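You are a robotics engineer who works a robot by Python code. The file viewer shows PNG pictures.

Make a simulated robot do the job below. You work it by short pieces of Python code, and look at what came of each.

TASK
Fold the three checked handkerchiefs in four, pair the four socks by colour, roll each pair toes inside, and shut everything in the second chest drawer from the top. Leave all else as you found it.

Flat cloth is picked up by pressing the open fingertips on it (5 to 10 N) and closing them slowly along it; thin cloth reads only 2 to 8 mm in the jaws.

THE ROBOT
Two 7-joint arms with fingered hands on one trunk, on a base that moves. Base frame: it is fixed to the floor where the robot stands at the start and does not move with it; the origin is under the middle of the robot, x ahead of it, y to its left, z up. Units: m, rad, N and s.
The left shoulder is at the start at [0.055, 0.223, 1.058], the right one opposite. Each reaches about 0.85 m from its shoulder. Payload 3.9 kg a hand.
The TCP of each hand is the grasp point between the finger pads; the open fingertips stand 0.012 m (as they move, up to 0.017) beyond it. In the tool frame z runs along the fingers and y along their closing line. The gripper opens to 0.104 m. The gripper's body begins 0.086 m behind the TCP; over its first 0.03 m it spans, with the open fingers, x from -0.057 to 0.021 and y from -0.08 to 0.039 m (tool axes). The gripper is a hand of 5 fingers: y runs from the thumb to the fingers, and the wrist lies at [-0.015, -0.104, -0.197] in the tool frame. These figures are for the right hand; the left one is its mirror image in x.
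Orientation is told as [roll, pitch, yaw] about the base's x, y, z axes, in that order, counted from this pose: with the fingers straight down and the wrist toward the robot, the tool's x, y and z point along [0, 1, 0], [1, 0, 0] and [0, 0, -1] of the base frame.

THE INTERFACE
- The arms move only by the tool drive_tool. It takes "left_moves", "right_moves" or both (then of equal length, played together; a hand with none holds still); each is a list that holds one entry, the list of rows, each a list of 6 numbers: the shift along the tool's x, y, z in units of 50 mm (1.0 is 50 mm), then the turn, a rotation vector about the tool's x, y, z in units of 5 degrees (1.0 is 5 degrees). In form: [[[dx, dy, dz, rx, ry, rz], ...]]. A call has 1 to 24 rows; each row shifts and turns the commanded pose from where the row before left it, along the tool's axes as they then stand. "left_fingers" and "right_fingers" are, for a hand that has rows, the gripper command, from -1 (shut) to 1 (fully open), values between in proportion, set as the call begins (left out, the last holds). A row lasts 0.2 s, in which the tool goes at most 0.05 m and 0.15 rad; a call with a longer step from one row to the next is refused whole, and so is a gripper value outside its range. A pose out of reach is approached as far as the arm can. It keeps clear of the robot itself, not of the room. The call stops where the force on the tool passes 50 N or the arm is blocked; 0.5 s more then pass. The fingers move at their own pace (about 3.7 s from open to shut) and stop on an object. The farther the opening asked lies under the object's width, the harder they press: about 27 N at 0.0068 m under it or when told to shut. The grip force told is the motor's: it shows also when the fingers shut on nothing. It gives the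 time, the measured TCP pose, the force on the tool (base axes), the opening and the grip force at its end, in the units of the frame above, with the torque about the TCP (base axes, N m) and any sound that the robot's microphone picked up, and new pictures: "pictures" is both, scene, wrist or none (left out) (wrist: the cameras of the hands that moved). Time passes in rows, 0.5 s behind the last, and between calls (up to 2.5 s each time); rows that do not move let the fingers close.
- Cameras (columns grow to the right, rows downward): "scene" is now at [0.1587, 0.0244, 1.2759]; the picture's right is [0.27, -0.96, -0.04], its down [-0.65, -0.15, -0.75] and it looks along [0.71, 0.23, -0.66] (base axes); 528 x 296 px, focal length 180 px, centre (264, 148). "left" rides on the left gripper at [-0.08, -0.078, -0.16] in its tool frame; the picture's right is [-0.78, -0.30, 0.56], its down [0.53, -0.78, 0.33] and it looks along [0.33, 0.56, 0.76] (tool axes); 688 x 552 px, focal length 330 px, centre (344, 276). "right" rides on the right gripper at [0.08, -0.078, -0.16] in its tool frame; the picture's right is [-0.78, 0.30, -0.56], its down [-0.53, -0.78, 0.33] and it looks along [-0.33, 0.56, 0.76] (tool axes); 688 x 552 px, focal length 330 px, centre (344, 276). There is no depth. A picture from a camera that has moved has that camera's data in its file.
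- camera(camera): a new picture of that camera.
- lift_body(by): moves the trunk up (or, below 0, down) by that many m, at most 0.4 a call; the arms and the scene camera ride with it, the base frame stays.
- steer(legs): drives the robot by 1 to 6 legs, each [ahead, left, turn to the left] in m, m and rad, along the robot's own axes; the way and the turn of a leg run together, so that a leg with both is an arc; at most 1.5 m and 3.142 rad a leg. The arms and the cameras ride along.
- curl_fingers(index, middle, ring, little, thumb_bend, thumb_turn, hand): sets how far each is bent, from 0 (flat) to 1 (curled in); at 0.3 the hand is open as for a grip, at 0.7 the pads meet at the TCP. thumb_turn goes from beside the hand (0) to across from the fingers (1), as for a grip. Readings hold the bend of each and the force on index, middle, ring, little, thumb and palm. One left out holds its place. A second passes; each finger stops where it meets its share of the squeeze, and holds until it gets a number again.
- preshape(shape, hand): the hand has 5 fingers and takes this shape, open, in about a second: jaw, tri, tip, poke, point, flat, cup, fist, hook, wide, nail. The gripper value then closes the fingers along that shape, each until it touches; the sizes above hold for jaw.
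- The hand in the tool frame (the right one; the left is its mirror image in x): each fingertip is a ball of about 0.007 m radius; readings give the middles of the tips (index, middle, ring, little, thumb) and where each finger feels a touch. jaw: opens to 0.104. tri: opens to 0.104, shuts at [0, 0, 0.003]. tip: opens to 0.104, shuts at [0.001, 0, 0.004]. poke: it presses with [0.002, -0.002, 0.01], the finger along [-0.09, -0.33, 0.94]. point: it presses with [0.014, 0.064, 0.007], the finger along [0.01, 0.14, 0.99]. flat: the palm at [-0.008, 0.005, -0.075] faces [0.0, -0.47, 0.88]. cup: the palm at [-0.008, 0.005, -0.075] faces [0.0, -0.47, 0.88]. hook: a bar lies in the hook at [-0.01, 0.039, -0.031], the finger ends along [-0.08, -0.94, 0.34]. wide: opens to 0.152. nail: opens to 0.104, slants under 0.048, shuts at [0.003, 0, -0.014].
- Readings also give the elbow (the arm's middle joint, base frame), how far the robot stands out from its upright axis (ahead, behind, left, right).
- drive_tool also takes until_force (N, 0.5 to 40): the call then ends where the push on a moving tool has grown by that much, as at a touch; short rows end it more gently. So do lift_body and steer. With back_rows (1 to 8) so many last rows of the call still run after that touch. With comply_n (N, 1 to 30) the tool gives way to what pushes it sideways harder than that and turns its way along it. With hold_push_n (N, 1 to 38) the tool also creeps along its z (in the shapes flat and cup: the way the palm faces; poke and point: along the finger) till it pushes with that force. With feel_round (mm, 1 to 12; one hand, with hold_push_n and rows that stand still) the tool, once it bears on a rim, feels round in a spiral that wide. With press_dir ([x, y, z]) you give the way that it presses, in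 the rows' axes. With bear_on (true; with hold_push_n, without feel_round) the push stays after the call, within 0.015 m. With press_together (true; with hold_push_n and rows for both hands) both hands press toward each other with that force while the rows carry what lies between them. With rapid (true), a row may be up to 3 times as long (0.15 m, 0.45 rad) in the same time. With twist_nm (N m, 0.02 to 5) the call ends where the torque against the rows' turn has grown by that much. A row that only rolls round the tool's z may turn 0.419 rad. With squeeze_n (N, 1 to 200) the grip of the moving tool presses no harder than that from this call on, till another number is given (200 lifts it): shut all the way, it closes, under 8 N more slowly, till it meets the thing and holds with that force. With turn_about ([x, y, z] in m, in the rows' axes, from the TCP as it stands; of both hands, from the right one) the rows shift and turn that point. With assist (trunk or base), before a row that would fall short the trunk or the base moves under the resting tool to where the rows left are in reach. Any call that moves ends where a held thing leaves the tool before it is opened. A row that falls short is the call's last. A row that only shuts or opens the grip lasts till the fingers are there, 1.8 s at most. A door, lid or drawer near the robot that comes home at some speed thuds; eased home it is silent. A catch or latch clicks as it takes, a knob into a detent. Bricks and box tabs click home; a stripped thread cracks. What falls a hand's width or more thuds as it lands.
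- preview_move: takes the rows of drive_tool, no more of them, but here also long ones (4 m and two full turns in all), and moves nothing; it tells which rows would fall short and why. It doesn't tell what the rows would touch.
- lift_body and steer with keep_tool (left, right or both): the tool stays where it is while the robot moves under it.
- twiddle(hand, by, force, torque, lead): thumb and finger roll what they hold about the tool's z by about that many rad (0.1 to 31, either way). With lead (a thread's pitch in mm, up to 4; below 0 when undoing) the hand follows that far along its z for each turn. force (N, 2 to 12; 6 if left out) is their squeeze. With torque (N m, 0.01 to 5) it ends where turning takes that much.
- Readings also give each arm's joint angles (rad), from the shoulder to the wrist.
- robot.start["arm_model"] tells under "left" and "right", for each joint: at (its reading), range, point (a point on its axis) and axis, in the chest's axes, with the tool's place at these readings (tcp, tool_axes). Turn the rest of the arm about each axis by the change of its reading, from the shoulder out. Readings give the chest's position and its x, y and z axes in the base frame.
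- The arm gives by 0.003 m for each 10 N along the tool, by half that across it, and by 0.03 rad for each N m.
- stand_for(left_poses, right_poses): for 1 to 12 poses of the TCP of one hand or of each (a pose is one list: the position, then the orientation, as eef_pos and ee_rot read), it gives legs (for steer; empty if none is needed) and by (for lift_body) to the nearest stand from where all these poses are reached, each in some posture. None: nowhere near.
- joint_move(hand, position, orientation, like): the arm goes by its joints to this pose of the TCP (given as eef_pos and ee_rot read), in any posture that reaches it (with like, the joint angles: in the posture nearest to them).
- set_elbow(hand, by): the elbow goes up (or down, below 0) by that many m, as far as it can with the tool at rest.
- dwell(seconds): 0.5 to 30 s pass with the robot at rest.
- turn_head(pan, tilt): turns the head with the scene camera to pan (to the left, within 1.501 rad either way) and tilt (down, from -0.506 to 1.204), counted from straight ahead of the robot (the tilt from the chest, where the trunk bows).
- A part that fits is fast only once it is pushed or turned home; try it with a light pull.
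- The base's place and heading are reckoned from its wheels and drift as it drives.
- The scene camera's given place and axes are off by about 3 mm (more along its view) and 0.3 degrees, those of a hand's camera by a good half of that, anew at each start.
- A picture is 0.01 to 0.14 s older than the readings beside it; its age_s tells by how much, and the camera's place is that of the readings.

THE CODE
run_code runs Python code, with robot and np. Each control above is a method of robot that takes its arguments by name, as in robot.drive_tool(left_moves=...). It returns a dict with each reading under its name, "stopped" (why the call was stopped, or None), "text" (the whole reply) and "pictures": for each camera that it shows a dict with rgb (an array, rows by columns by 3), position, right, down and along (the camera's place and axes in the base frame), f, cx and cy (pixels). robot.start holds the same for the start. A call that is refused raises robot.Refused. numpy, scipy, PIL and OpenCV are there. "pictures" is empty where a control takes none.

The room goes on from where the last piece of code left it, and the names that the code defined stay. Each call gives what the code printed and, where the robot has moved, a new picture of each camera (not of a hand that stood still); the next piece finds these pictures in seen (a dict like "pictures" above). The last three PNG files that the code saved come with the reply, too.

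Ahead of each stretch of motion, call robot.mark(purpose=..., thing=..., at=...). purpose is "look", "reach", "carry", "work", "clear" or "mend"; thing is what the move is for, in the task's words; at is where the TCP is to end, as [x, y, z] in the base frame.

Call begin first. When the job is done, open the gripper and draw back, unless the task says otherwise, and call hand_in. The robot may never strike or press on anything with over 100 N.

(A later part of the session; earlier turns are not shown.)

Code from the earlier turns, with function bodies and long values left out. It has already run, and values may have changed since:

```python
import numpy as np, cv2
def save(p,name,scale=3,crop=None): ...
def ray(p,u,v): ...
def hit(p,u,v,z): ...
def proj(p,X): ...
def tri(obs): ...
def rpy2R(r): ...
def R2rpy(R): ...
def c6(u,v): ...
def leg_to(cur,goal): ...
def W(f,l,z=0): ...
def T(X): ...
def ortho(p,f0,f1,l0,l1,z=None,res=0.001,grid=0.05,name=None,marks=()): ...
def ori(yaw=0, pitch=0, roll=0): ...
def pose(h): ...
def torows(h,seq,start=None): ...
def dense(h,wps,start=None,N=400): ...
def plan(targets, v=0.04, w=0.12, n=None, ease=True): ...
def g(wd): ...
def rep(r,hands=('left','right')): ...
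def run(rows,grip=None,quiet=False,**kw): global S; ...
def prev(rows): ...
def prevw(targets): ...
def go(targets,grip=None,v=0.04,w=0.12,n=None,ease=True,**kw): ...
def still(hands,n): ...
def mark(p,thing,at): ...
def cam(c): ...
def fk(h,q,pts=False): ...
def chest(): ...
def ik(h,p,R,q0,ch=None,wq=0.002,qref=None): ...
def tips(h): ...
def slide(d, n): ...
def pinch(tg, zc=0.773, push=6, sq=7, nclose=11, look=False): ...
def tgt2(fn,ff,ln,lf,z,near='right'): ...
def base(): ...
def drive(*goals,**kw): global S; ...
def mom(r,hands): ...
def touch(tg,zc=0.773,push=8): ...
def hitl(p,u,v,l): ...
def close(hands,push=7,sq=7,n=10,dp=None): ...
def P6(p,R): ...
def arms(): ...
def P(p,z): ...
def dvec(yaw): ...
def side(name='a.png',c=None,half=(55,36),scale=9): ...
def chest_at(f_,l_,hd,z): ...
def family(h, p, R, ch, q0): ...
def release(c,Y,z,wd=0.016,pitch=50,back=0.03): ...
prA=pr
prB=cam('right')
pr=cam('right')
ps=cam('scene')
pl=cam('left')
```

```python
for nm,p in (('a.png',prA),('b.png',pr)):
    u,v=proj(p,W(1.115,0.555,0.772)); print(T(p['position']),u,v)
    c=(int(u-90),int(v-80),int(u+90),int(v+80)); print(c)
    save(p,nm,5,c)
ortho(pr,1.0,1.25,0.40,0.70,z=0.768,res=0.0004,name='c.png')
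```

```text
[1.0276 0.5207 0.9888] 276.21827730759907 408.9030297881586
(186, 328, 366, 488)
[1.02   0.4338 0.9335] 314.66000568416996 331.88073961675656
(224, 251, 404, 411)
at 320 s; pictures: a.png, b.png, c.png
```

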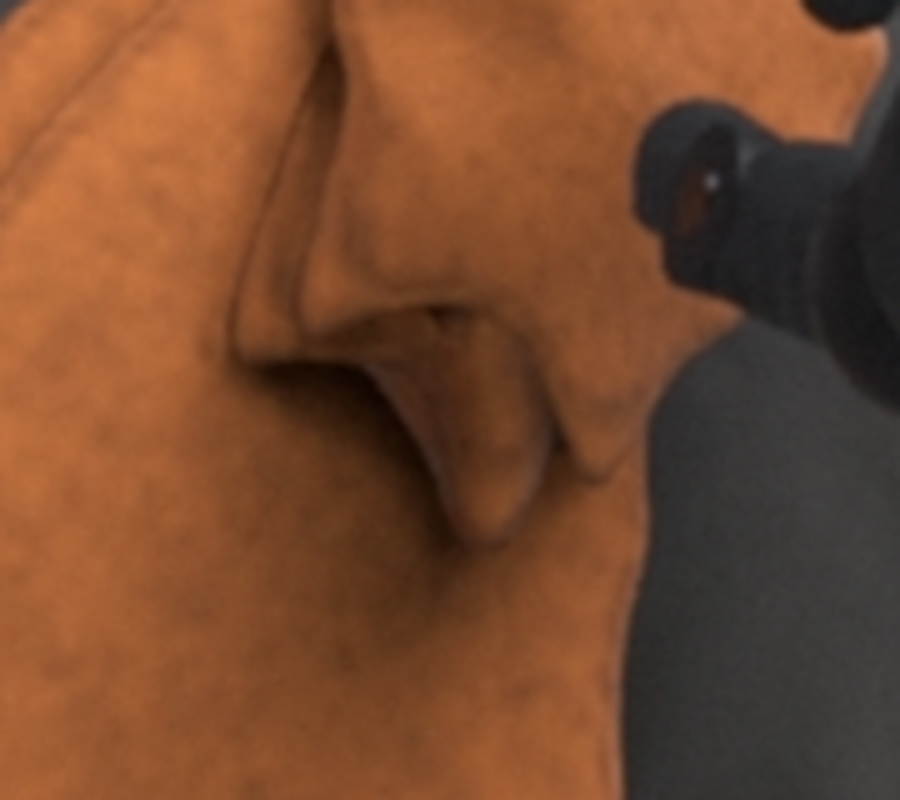

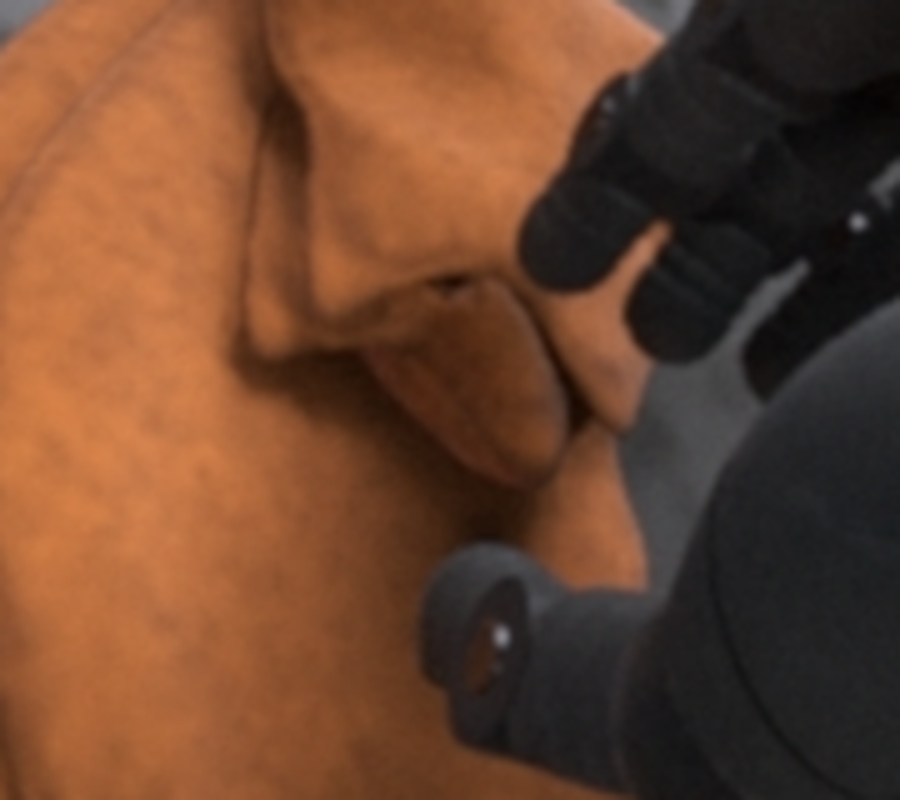

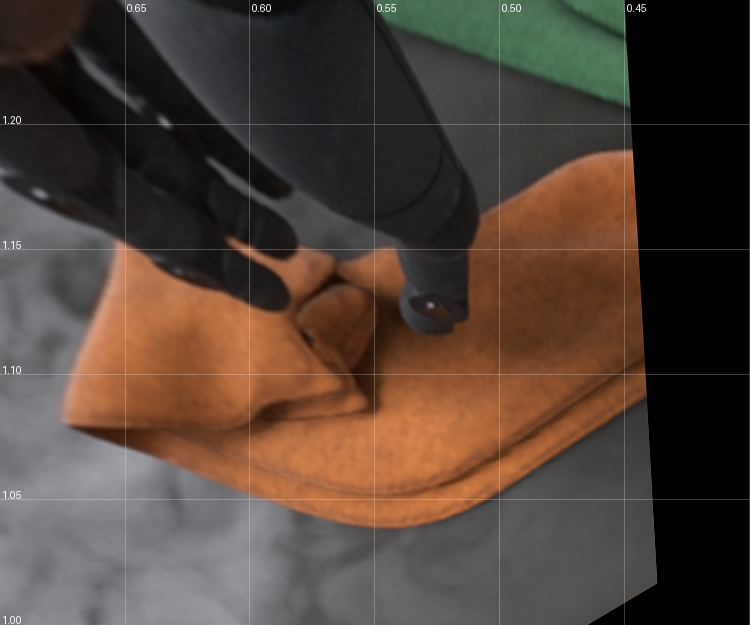

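```python
def A_(x,y): return (prA,186+x/5,328+y/5)
def B_(x,y): return (pr,224+x/5,251+y/5)
for nm,a,b in [('inner near',(238,362),(255,358)),('outer near',(308,335),(322,320)),('blob tip',(480,545),(530,487)),('outer far',(600,482),(622,432)),('hole',(445,320),(452,288))]:
    X,e=tri([A_(*a),B_(*b)]); print(nm,T(X),e)
```

```text
inner near [1.087  0.5505 0.7705] [array([-0.1, -0.1]), array([0.2, 0.1])]
outer near [1.0921 0.5555 0.7765] [array([-0. , -0.1]), array([0., 0.])]
blob tip [1.1206 0.5399 0.783 ] [array([0.2, 0.1]), array([-0.2, -0.1])]
outer far [1.132  0.5509 0.7864] [array([0.3, 0.2]), array([-0.3, -0.1])]
hole [1.105  0.5616 0.7855] [array([ 0.1, -0. ]), array([-0.1, -0. ])]
at 320 s; pictures: none, as the robot has not moved
```

```python
Y=80
tg={'right':[((1.110,0.543,0.7905),ori(Y,30)),((1.113,0.567,0.790),ori(Y,36))]}
print('every row' in prevw(tg)['text'])
mark('reach','toes of the orange pair',(1.113,0.567,0.79))
go(tg,v=0.015,w=0.12)
mark('work','roll the orange pair',(1.113,0.567,0.79))
r=run(still(['right'],7),grip={'right':0},squeeze_n=7)
print(tips('right')); arms()
side('a.png',(1.12,0.58,0.77),half=(50,34),scale=9)
```

```text
2 rows: every row is in reach
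right fingertips at the last pose, as now bent (base frame): [[0.351, -1.207, 0.801], [0.345, -1.223, 0.801], [0.337, -1.238, 0.805], [0.327, -1.25, 0.816], [0.313, -1.198, 0.774]]
True
t 321.4 stopped: None
  right [1.113  0.5671 0.7909] rpy [  0.3 -36.   80.1] F [-0.4 -0.3  0.7] w 0.032 gf 0.1 ff [0.0, 0.0, 0.1, 0.0, 0.1, 0.1]
  > right joints allow a turn about the tool's z of: [0.524, -2.094]
t 324.0 stopped: None
  right [1.113  0.5672 0.7908] rpy [  0.3 -36.   80.1] F [-0.3  0.   0.8] w 0.0 gf 6.9 ff [0.0, 0.0, 0.1, 0.0, 0.0, 0.1]
  > left_mean force: [0.07, -0.22, 0.14]
  > right_mean force: [-0.05, 0.32, 0.79]
  > right joints allow a turn about the tool's z of: [0.524, -2.094]
[[1.1067 0.5725 0.7893]
 [1.125  0.5696 0.7886]
 [1.1387 0.562  0.7901]
 [1.1546 0.5546 0.8021]
 [1.1115 0.5611 0.7816]]
  left elbow [0.7572 1.0728 1.099 ] q [1.89, 0.48, -1.604, 1.429, 1.297, -0.998, 0.623]
  right elbow [0.8243 0.2259 0.908 ] q [0.883, 0.939, -0.777, 1.414, 2.316, -0.883, -1.354]
  chest [0.526  0.6418 1.059 ] pitch 0.166 travel [-0.177, 0.214] [0.72, 0.42, 0.42, 0.56]
at 324 s; pictures: scene, right, a.png
```

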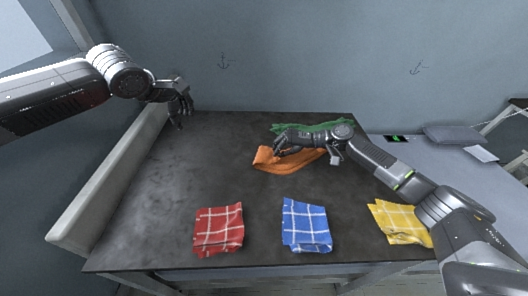

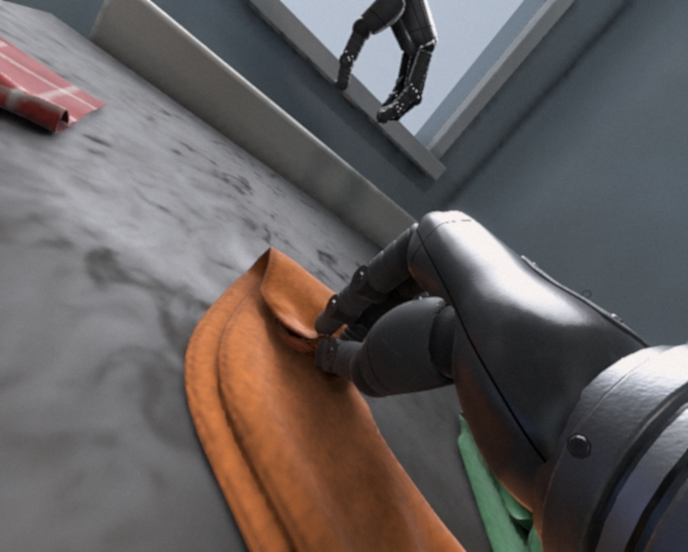

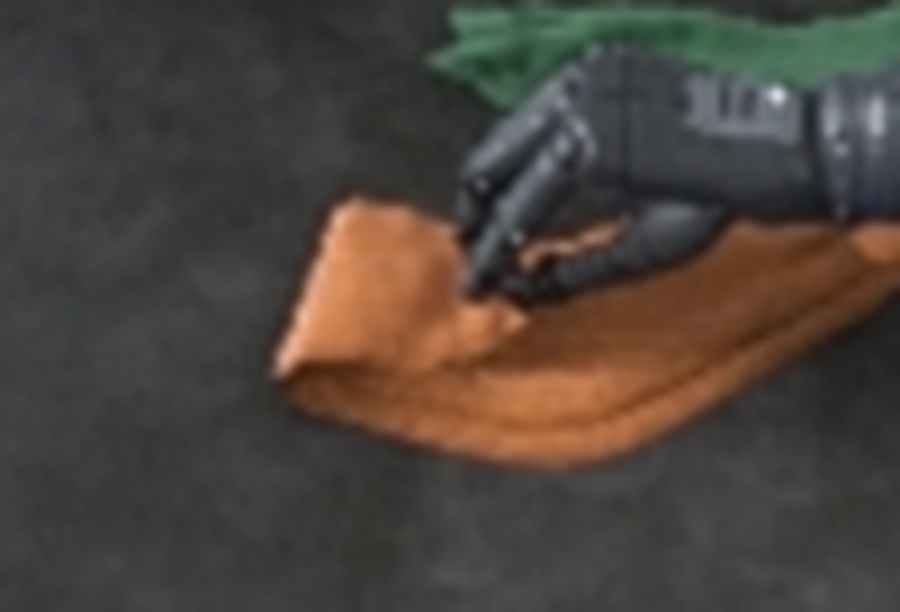

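```python
print(T(pose('right')[0]))
Y=79
c0=np.array([1.113,0.567]); d=dvec(75)
c1=c0-0.062*d
tg={'right':[(P(c0-0.025*d,0.803),ori(Y,38)),(P(c1,0.800),ori(Y,42))]}
print('every row' in prevw(tg)['text'],c1)
mark('work','roll the orange pair',(c1[0],c1[1],0.80))
go(tg,v=0.015,w=0.12)
arms()
side('a.png',(1.12,0.62,0.77),half=(50,34),scale=9)
```

```text
[1.113  0.5672 0.7908]
2 rows: every row is in reach
right fingertips at the last pose, as now bent (base frame): [[0.392, -1.228, 0.799], [0.385, -1.245, 0.798], [0.373, -1.257, 0.8], [0.362, -1.27, 0.811], [0.379, -1.231, 0.79]]
True [1.129  0.6269]
t 325.7 stopped: None
  right [1.1294 0.6272 0.8   ] rpy [ -0.5 -42.   79.1] F [-0.6 -0.2  1.1] w 0.0 gf 7.2 ff [0.0, 0.0, 0.0, 0.0, 0.0, 0.0]
  > right joints allow a turn about the tool's z of: [0.524, -2.094]
  left elbow [0.7572 1.0728 1.099 ] q [1.89, 0.48, -1.604, 1.431, 1.297, -0.998, 0.623]
  right elbow [0.8402 0.2628 0.885 ] q [0.895, 0.794, -0.756, 1.374, 2.29, -0.799, -1.365]
  chest [0.526 0.642 1.059] pitch 0.166 travel [-0.177, 0.214] [0.72, 0.42, 0.42, 0.52]
at 326 s; pictures: scene, right, a.png
```

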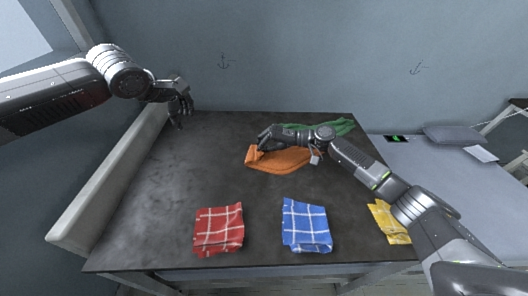

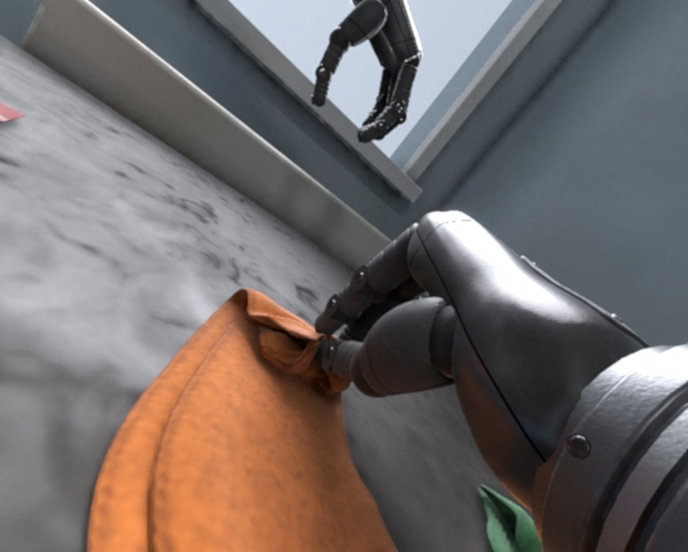

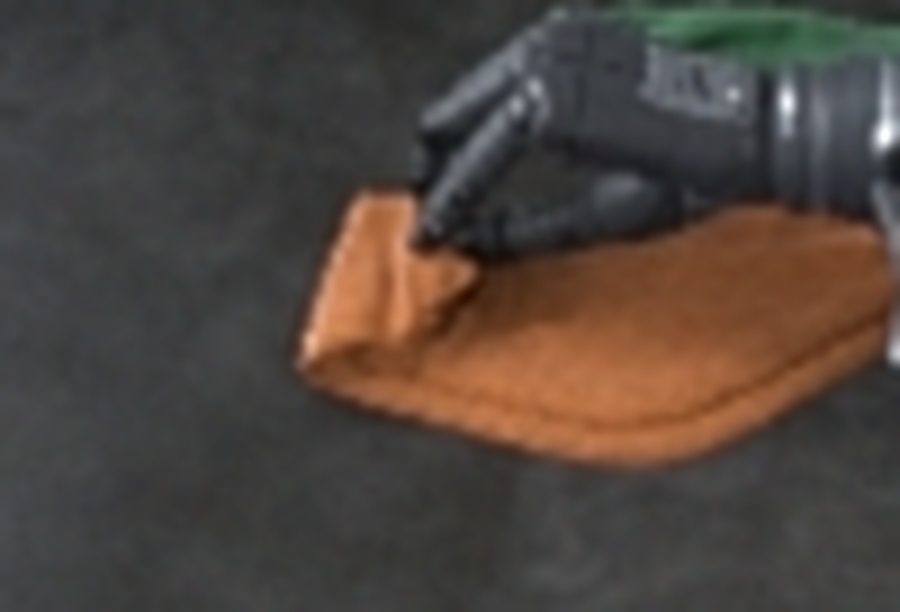

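```python
p1=seen['right']; ps=seen['scene']
save(p1,'b.png',4,(200,250,400,430))
print(T(hit(p1,243,291,0.772)), T(hit(p1,243,291,0.778)))
ortho(ps,1.0,1.25,0.40,0.75,z=0.772,res=0.0005,name='c.png')
```

```text
[1.0864 0.6858 0.772 ] [1.082  0.6727 0.778 ]
at 326 s; pictures: b.png, c.png
```

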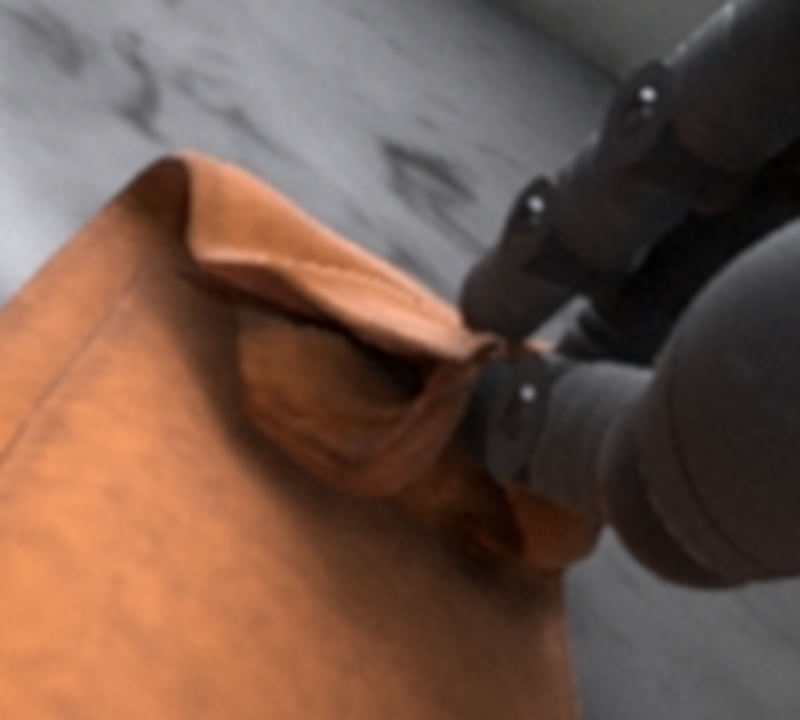

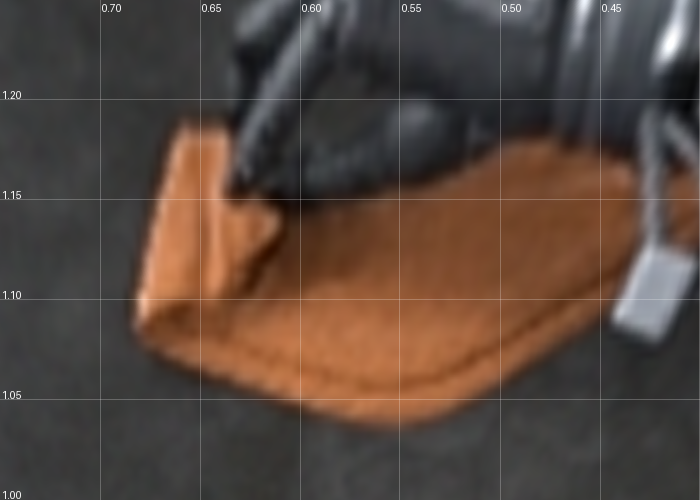

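```python
Y=79;d=dvec(Y)
c=T(pose('right')[0])[:2]
mark('reach','fold of the orange pair',(1.128,0.66,0.82))
rows=plan({'right':[(P(c+0.006*d,0.796),ori(Y,42))]},n=1);rows['right']+=[[0.]*6]
run(rows,grip={'right':0.032},quiet=True)
go({'right':[(P(c+0.028*d,0.800),ori(Y,38)),(P(c+0.028*d,0.832),ori(Y,20)),((1.126,0.655,0.825),ori(Y,-5))]},v=0.02,w=0.14)
p2=cam('right')
ortho(p2,1.02,1.22,0.52,0.74,z=0.775,res=0.0003,name='c.png')
side('a.png',(1.12,0.62,0.77),half=(50,34),scale=9)
print(tips('right'))
```

```text
t 328.6 stopped: None
  right [1.1269 0.6551 0.8257] rpy [-0.3  4.9 78.9] F [0.5 0.3 0.1] w 0.0309 gf 0.1 ff [0.0, 0.0, 0.0, 0.0, 0.0, 0.0]
  > right joints allow a turn about the tool's z of: [3.142, -1.047]
[[1.1253 0.6787 0.8195]
 [1.1424 0.6756 0.8202]
 [1.1578 0.6734 0.8244]
 [1.1734 0.6724 0.8357]
 [1.1227 0.6311 0.825 ]]
at 329 s; pictures: scene, right, c.png, a.png
```

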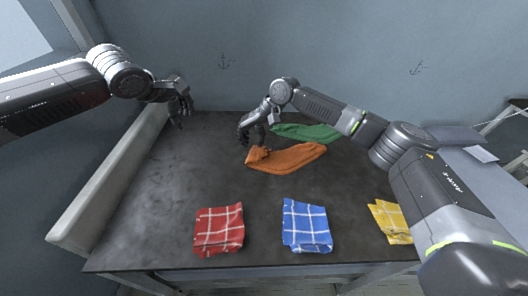

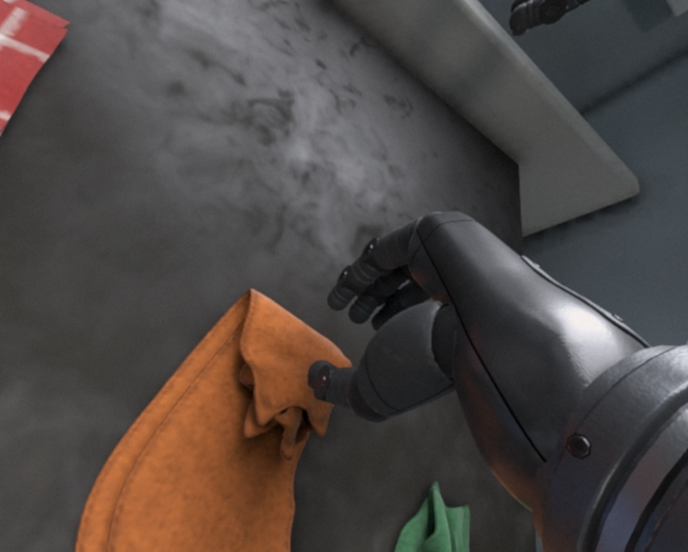

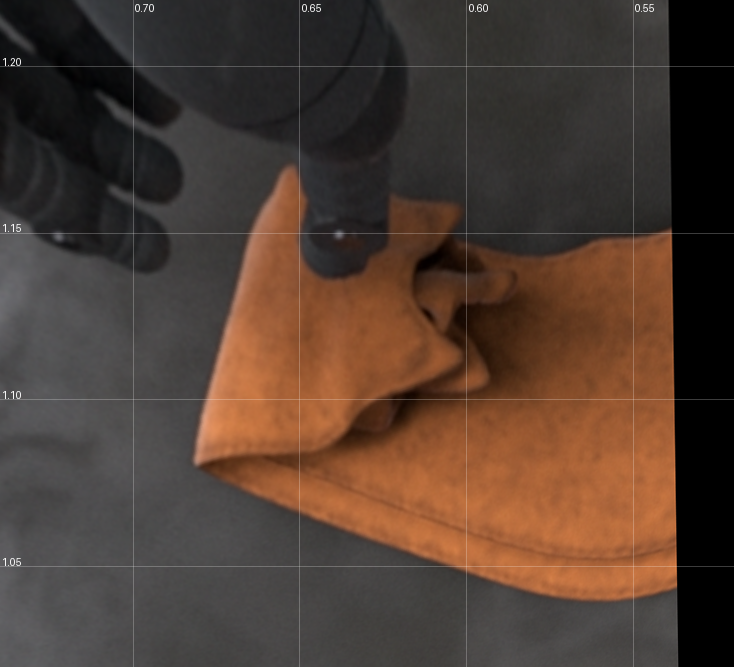

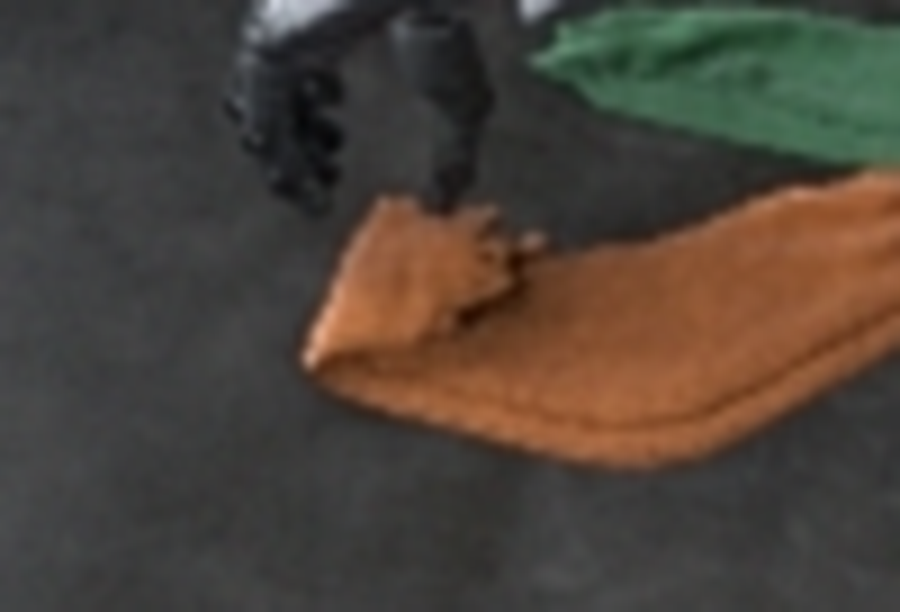

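```python
Y=75
c=np.array([1.119,0.659])
mark('reach','fold of the orange pair',(c[0],c[1],0.777))
go({'right':[(P(c,0.784),ori(Y,-7))]},v=0.02,quiet=True)
mark('work','roll the orange pair',(c[0],c[1],0.777))
touch({'right':(c,ori(Y,-7))},zc=0.777,push=4)
close(['right'],push=4,sq=7,n=7)
side('a.png',(1.12,0.62,0.77),half=(50,34),scale=9)
```

```text
t 331.6 stopped: None
  right [1.1185 0.6594 0.7772] rpy [ 0.1  6.9 74.9] F [0.8 0.7 3.2] w 0.0325 gf 0.1 ff [0.1, 0.0, 0.0, 0.0, 0.0, 0.0]
  > left_mean force: [0.12, -0.28, 0.26]
  > right_mean force: [0.41, -0.88, 2.26]
  > right joints allow a turn about the tool's z of: [2.967, -1.047]
  right Fz 3.2 M tool [ 0.2   0.04 -0.06] tip z [0.7703 0.7708 0.7749 0.786  0.7773]
t 334.9 stopped: None
  right [1.1185 0.6593 0.7784] rpy [ 0.1  6.9 74.8] F [0.4 0.3 3.9] w 0.0 gf 7.2 ff [0.0, 0.0, 0.1, 0.0, 0.1, 0.0]
  > left_mean force: [0.1, -0.29, 0.29]
  > right_mean force: [-0.01, -0.11, 3.99]
  > right joints allow a turn about the tool's z of: [2.967, -1.047]
right [[0.0055, 0.0007, 0.004], [-0.0108, 0.0025, 0.0043], [-0.0015, -0.015, 0.0034]]
at 335 s; pictures: scene, right, a.png
```

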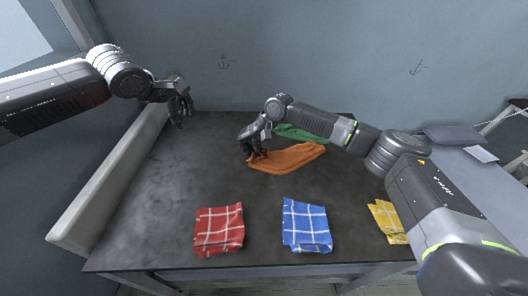

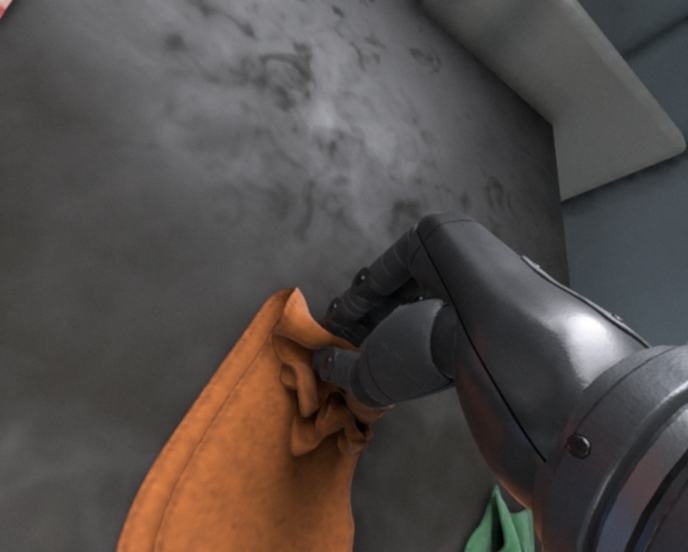

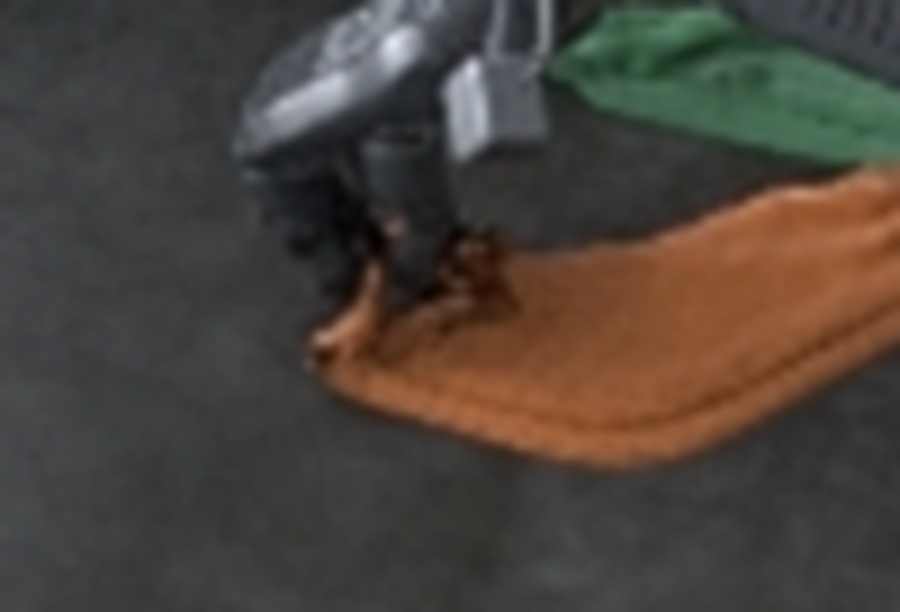

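```python
tg={'right':[((1.118,0.648,0.805),ori(77,8)),((1.114,0.605,0.828),ori(82,32)),((1.109,0.565,0.812),ori(87,43)),((1.107,0.545,0.795),ori(89,45))]}
o=prevw(tg);print('every row' in o['text'])
if 'every row' in o['text']:
    mark('work','roll the orange pair',(1.107,0.545,0.795))
    go(tg,v=0.016,w=0.12)
    arms()
    side('a.png',(1.11,0.57,0.77),half=(50,34),scale=9)
    save(cam('right'),'b.png',3,(150,220,450,470))
```

```text
4 rows: every row is in reach
right fingertips at the last pose, as now bent (base frame): [[0.314, -1.19, 0.792], [0.31, -1.207, 0.792], [0.303, -1.221, 0.794], [0.292, -1.235, 0.804], [0.3, -1.194, 0.781]]
True
t 340.4 stopped: None
  right [1.1075 0.5438 0.7935] rpy [  0.  -45.1  89.4] F [-0.8  0.3  2. ] w 0.0 gf 7.2 ff [0.1, 0.0, 0.1, 0.1, 0.1, 0.1]
  > right joints allow a turn about the tool's z of: [1.047, -1.745]
  left elbow [0.7562 1.0726 1.099 ] q [1.89, 0.48, -1.604, 1.429, 1.297, -0.998, 0.623]
  right elbow [0.8287 0.2441 0.892 ] q [0.857, 0.859, -0.674, 1.18, 2.473, -1.208, -1.592]
  chest [0.5258 0.6418 1.0594] pitch 0.165 travel [-0.177, 0.214] [0.72, 0.42, 0.42, 0.54]
at 340 s; pictures: scene, right, a.png, b.png
```

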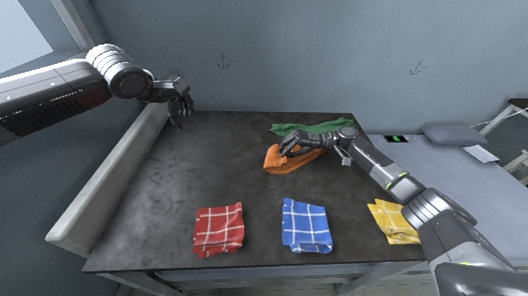

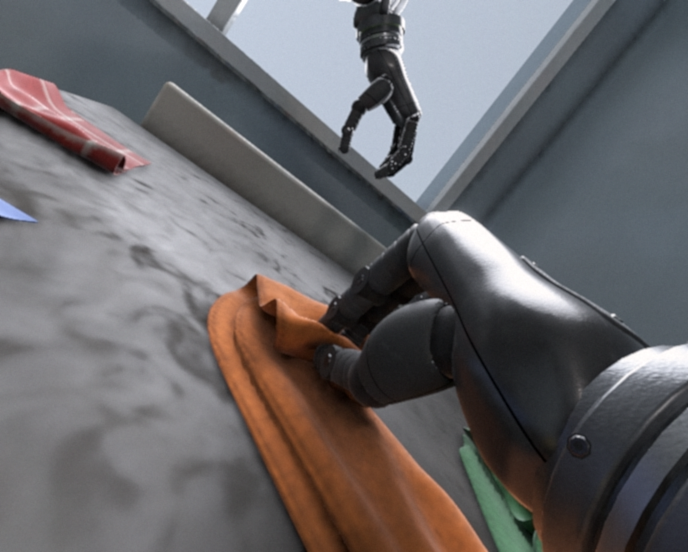

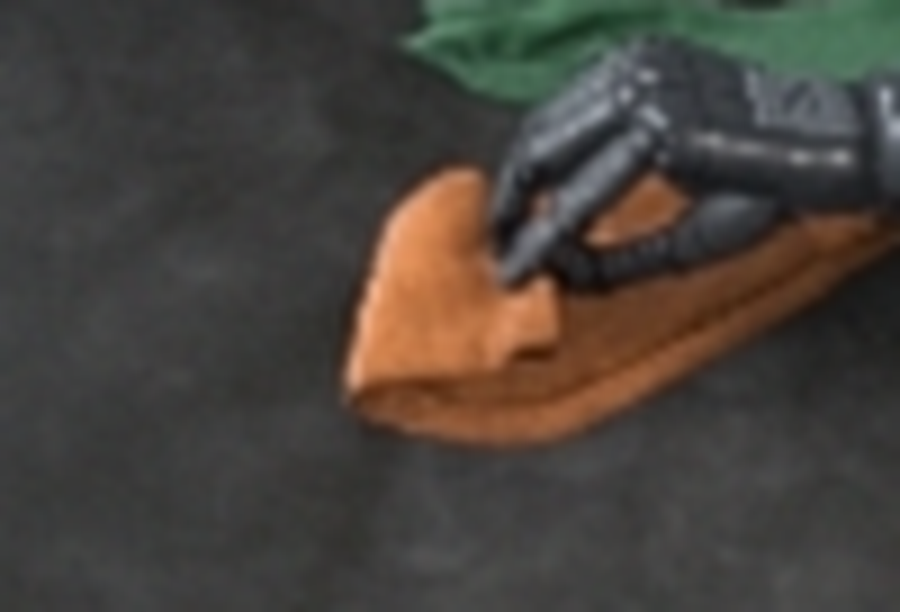

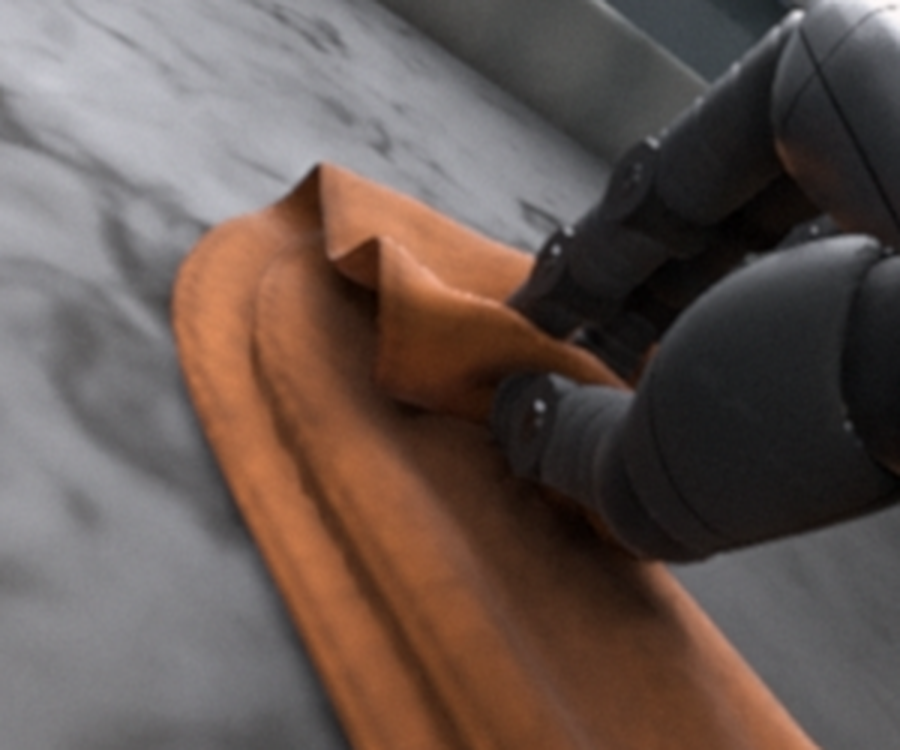

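```python
Y=89;d=dvec(Y)
c=T(pose('right')[0])[:2]
rows=plan({'right':[(P(c+0.008*d,0.7955),ori(Y,45))]},n=1);rows['right']+=[[0.]*6]
run(rows,grip={'right':0.022},quiet=True)
print(tips('right'))
side('a.png',(1.11,0.57,0.77),half=(50,34),scale=9)
save(cam('right'),'b.png',3,(150,220,450,470))
```

```text
[[1.1012 0.551  0.8056]
 [1.1185 0.5514 0.8055]
 [1.1352 0.5482 0.8067]
 [1.1506 0.54   0.817 ]
 [1.1076 0.5242 0.7797]]
at 342 s; pictures: scene, right, a.png, b.png
```

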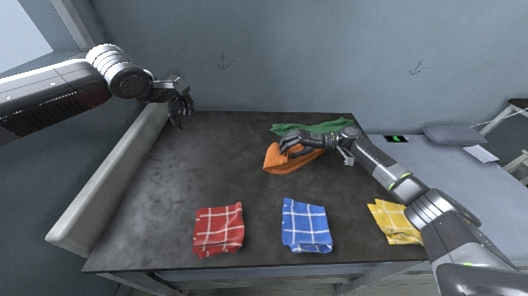

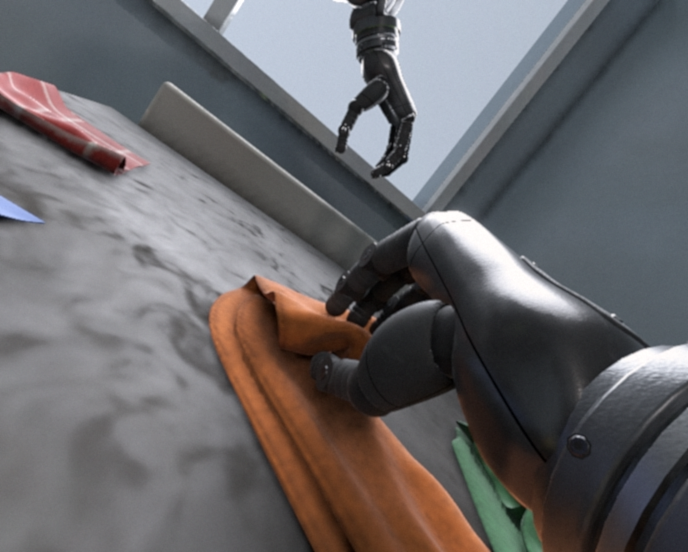

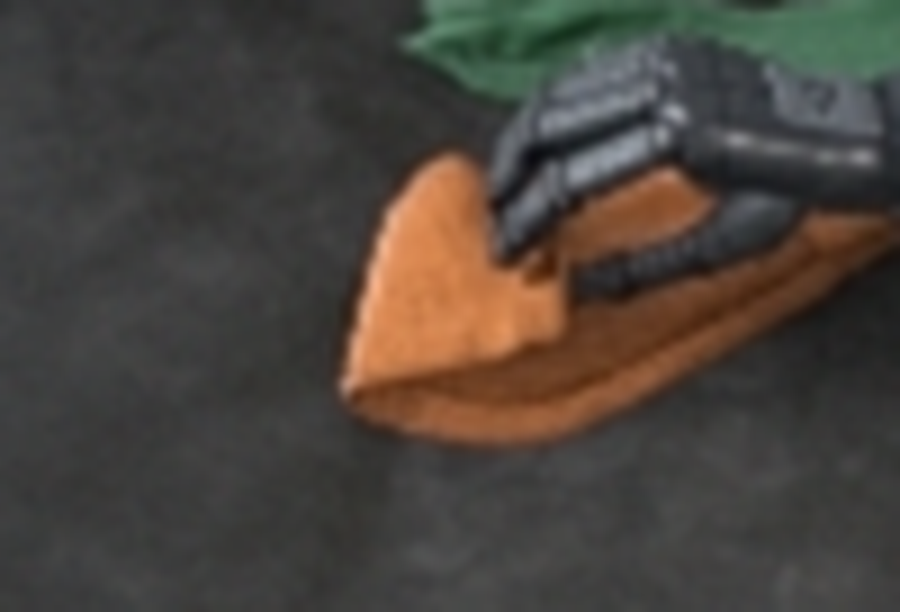

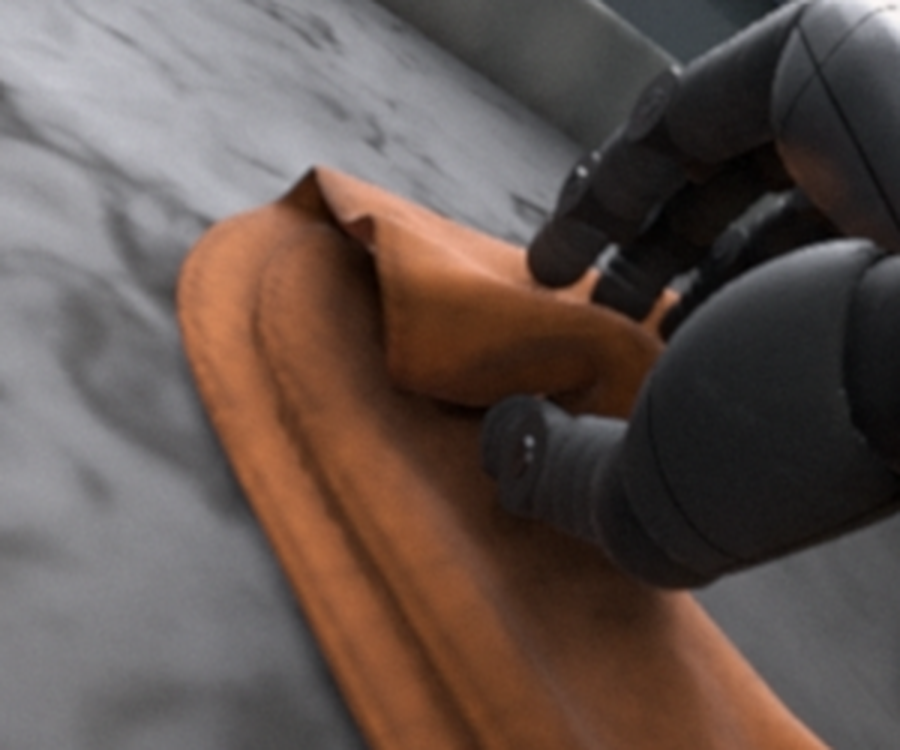

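```python
Y=87;d=dvec(Y)
c=T(pose('right')[0])[:2]
mark('reach','fold of the orange pair',(1.108,0.597,0.83))
go({'right':[(P(c+0.018*d,0.802),ori(Y,40)),(P(c+0.012*d,0.836),ori(Y,20)),((1.108,0.595,0.832),ori(82,-6))]},grip={'right':0.034},v=0.02,w=0.14)
p2=cam('right')
ortho(p2,1.00,1.22,0.44,0.68,z=0.778,res=0.0003,name='c.png')
ps2=side('a.png',(1.11,0.55,0.77),half=(50,34),scale=9)
print(tips('right'))
```

```text
t 343.8 stopped: None
  right [1.1079 0.5959 0.8324] rpy [-0.1  6.6 81.9] F [0.4 0.2 0.4] w 0.0326 gf 0.1 ff [0.0, 0.1, 0.0, 0.0, 0.1, 0.0]
  > right joints allow a turn about the tool's z of: [3.665, -1.396]
[[1.1056 0.6197 0.8255]
 [1.1217 0.6171 0.8256]
 [1.1392 0.6169 0.83  ]
 [1.1546 0.6169 0.8416]
 [1.1044 0.5707 0.8323]]
at 344 s; pictures: scene, right, c.png, a.png
```

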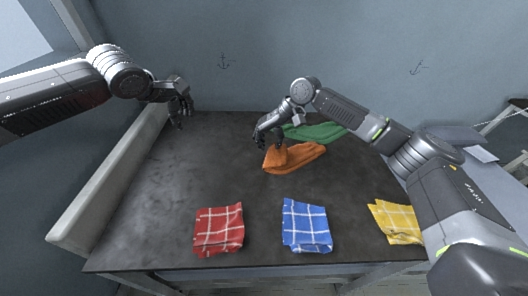

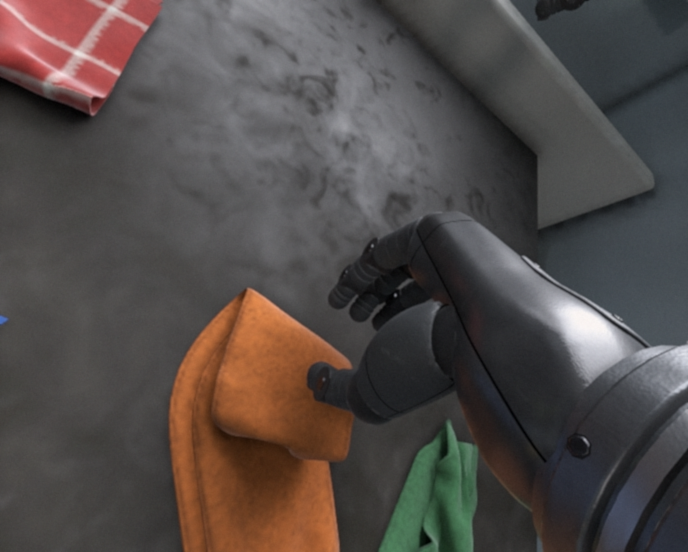

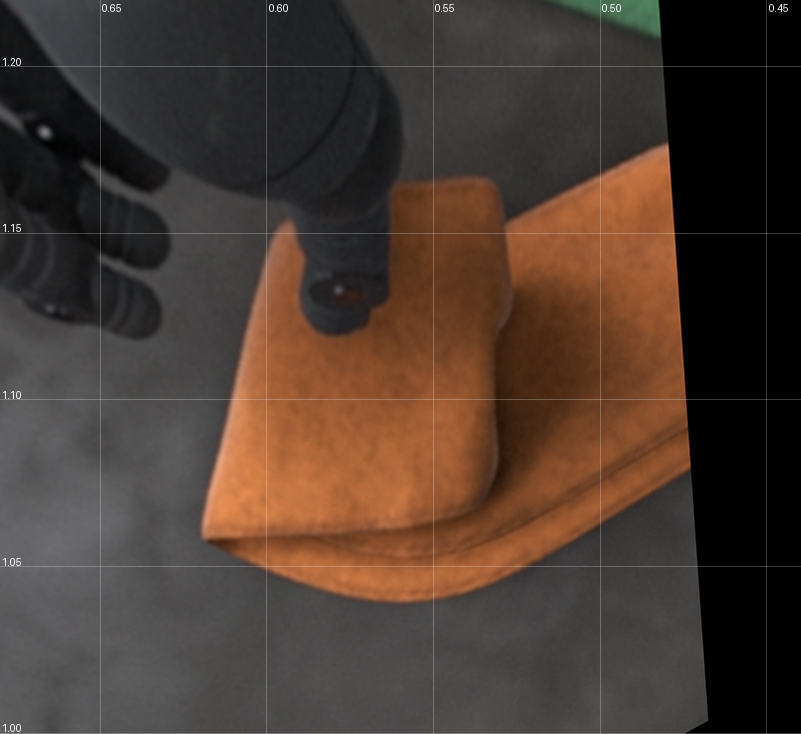

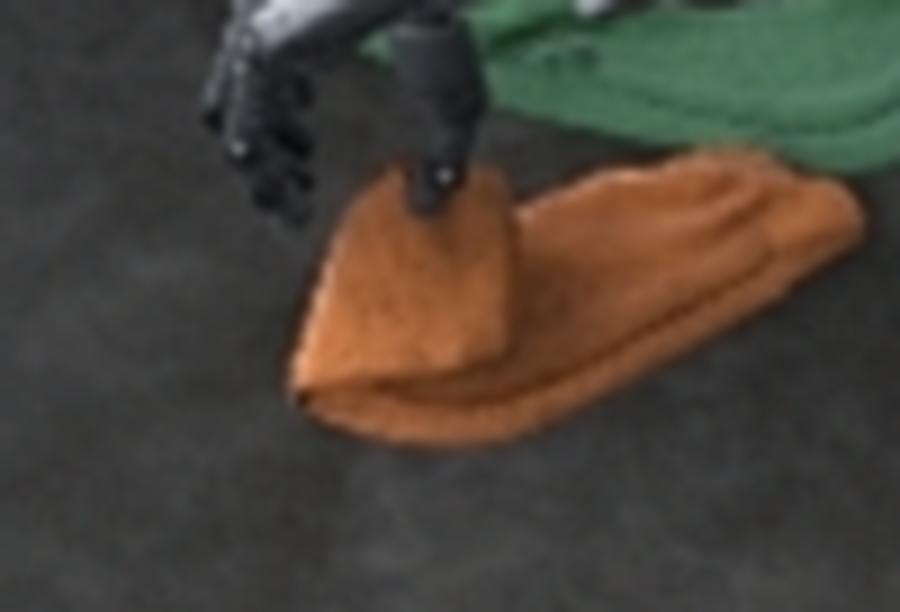

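```python
import io,contextlib
def ok(tg):
    with contextlib.redirect_stdout(io.StringIO()):
        o=prevw(tg)
    return 'every row' in o['text']
for pos in [(1.139,0.455),(1.18,0.365),(1.126,0.595),(1.155,0.51)]:
    s=''
    for Y in (90,100,110,120):
        for pt in (20,35,45):
            s+=' %d/%d:%s'%(Y,pt,'Y' if ok({'right':[(P(np.array(pos)-0.07*dvec(105),0.84),ori(Y-10,pt-15)),(P(np.array(pos),0.80),ori(Y,pt))]}) else '-')
    print(pos,s)
for j in robot.start['arm_model']['right']['joints'] if 'joints' in robot.start['arm_model']['right'] else []: print(j)
```

```text
(1.139, 0.455)  90/20:Y 90/35:Y 90/45:Y 100/20:Y 100/35:Y 100/45:Y 110/20:Y 110/35:- 110/45:- 120/20:- 120/35:- 120/45:-
(1.18, 0.365)  90/20:Y 90/35:- 90/45:- 100/20:- 100/35:- 100/45:- 110/20:- 110/35:- 110/45:- 120/20:- 120/35:- 120/45:-
(1.126, 0.595)  90/20:Y 90/35:Y 90/45:Y 100/20:Y 100/35:Y 100/45:Y 110/20:Y 110/35:Y 110/45:Y 120/20:Y 120/35:- 120/45:-
(1.155, 0.51)  90/20:Y 90/35:Y 90/45:Y 100/20:Y 100/35:Y 100/45:Y 110/20:Y 110/35:- 110/45:- 120/20:- 120/35:- 120/45:-
at 344 s; pictures: scene
```

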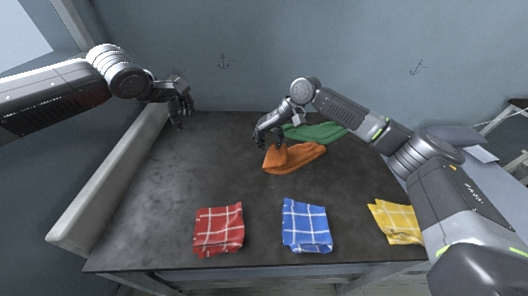

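```python
Y=77
c=np.array([1.100,0.598])
print(ok({'right':[(P(c,0.78),ori(Y,-7)),((1.105,0.63,0.80),ori(Y,0)),((1.125,0.745,0.805),ori(Y,5))]}))
mark('reach','fold of the orange pair',(c[0],c[1],0.777))
go({'right':[(P(c,0.786),ori(Y,-7))]},v=0.02,quiet=True)
mark('work','roll the orange pair',(c[0],c[1],0.777))
touch({'right':(c,ori(Y,-7))},zc=0.778,push=4)
close(['right'],push=4,sq=7,n=7)
side('a.png',(1.11,0.55,0.77),half=(50,34),scale=9)
```

```text
True
t 345.8 stopped: None
  right [1.0995 0.5984 0.7789] rpy [ 0.   7.2 77.1] F [0.6 0.4 2.4] w 0.0332 gf 0.0 ff [0.0, 0.0, 0.0, 0.0, 0.0, 0.0]
  > left_mean force: [0.06, -0.33, 0.24]
  > right_mean force: [0.2, -0.72, 2.3]
  > right joints allow a turn about the tool's z of: [3.491, -1.571]
  right Fz 2.4 M tool [ 0.16 -0.   -0.06] tip z [0.7717 0.7718 0.7761 0.7877 0.7791]
t 349.0 stopped: None
  right [1.0992 0.5987 0.7785] rpy [ 0.   7.2 77.1] F [ 0.4 -0.2  3.8] w 0.0 gf 6.6 ff [0.1, 0.0, 0.0, 0.0, 0.0, 0.0]
  > left_mean force: [0.07, -0.35, 0.21]
  > right_mean force: [-0.17, -0.1, 3.91]
  > right joints allow a turn about the tool's z of: [3.491, -1.571]
right [[0.0059, 0.002, 0.0041], [-0.0113, 0.0029, 0.0037], [-0.0007, -0.0148, 0.0045]]
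at 349 s; pictures: scene, right, a.png
```

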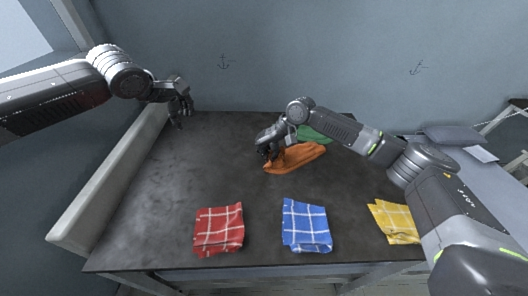

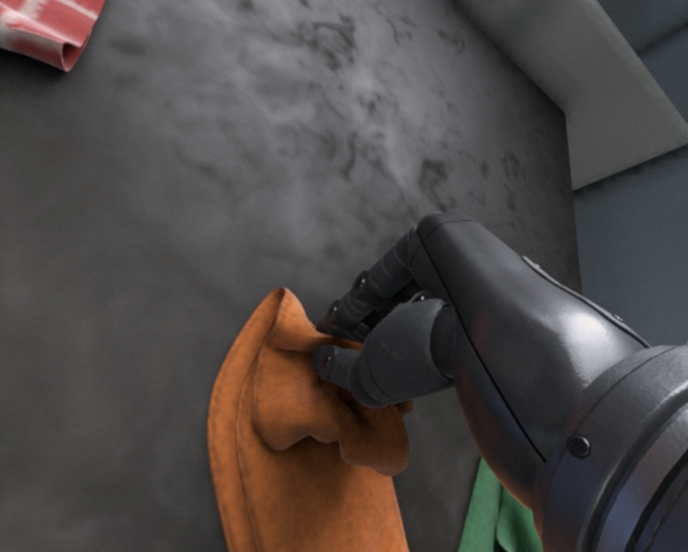

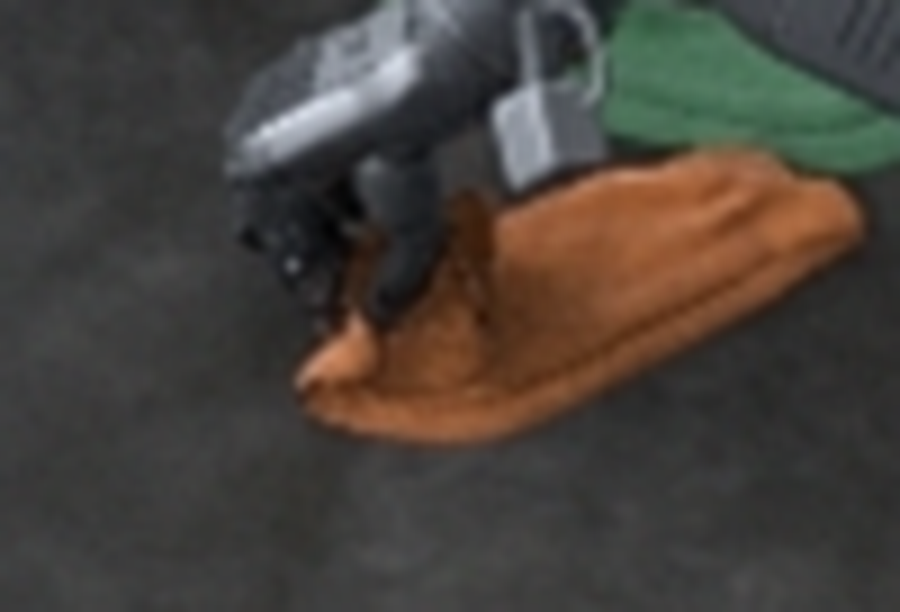

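```python
mark('work','roll the orange pair',(1.13,0.745,0.812))
go({'right':[((1.105,0.63,0.793),ori(75,-2)),((1.125,0.72,0.799),ori(73,3)),((1.13,0.745,0.812),ori(75,10))]},v=0.025)
arms()
ps=side('a.png',(1.12,0.64,0.77),half=(60,40),scale=8)
ortho(ps,1.0,1.3,0.40,0.82,z=0.766,res=0.0005,name='c.png')
```

```text
t 351.3 stopped: None
  right [1.1304 0.7451 0.8109] rpy [ -0.1 -10.   75.1] F [0.1 0.2 0. ] w 0.0 gf 7.2 ff [0.0, 0.1, 0.1, 0.0, 0.0, 0.0]
  > right joints allow a turn about the tool's z of: [2.443, -1.047]
  left elbow [0.7562 1.0726 1.099 ] q [1.89, 0.482, -1.604, 1.433, 1.297, -0.998, 0.625]
  right elbow [0.9234 0.3689 0.953 ] q [1.36, 0.506, -1.138, 1.326, 1.485, -0.944, -0.41]
  chest [0.5264 0.6429 1.0593] pitch 0.166 travel [-0.177, 0.214] [0.72, 0.42, 0.42, 0.44]
at 351 s; pictures: scene, right, a.png, c.png
```

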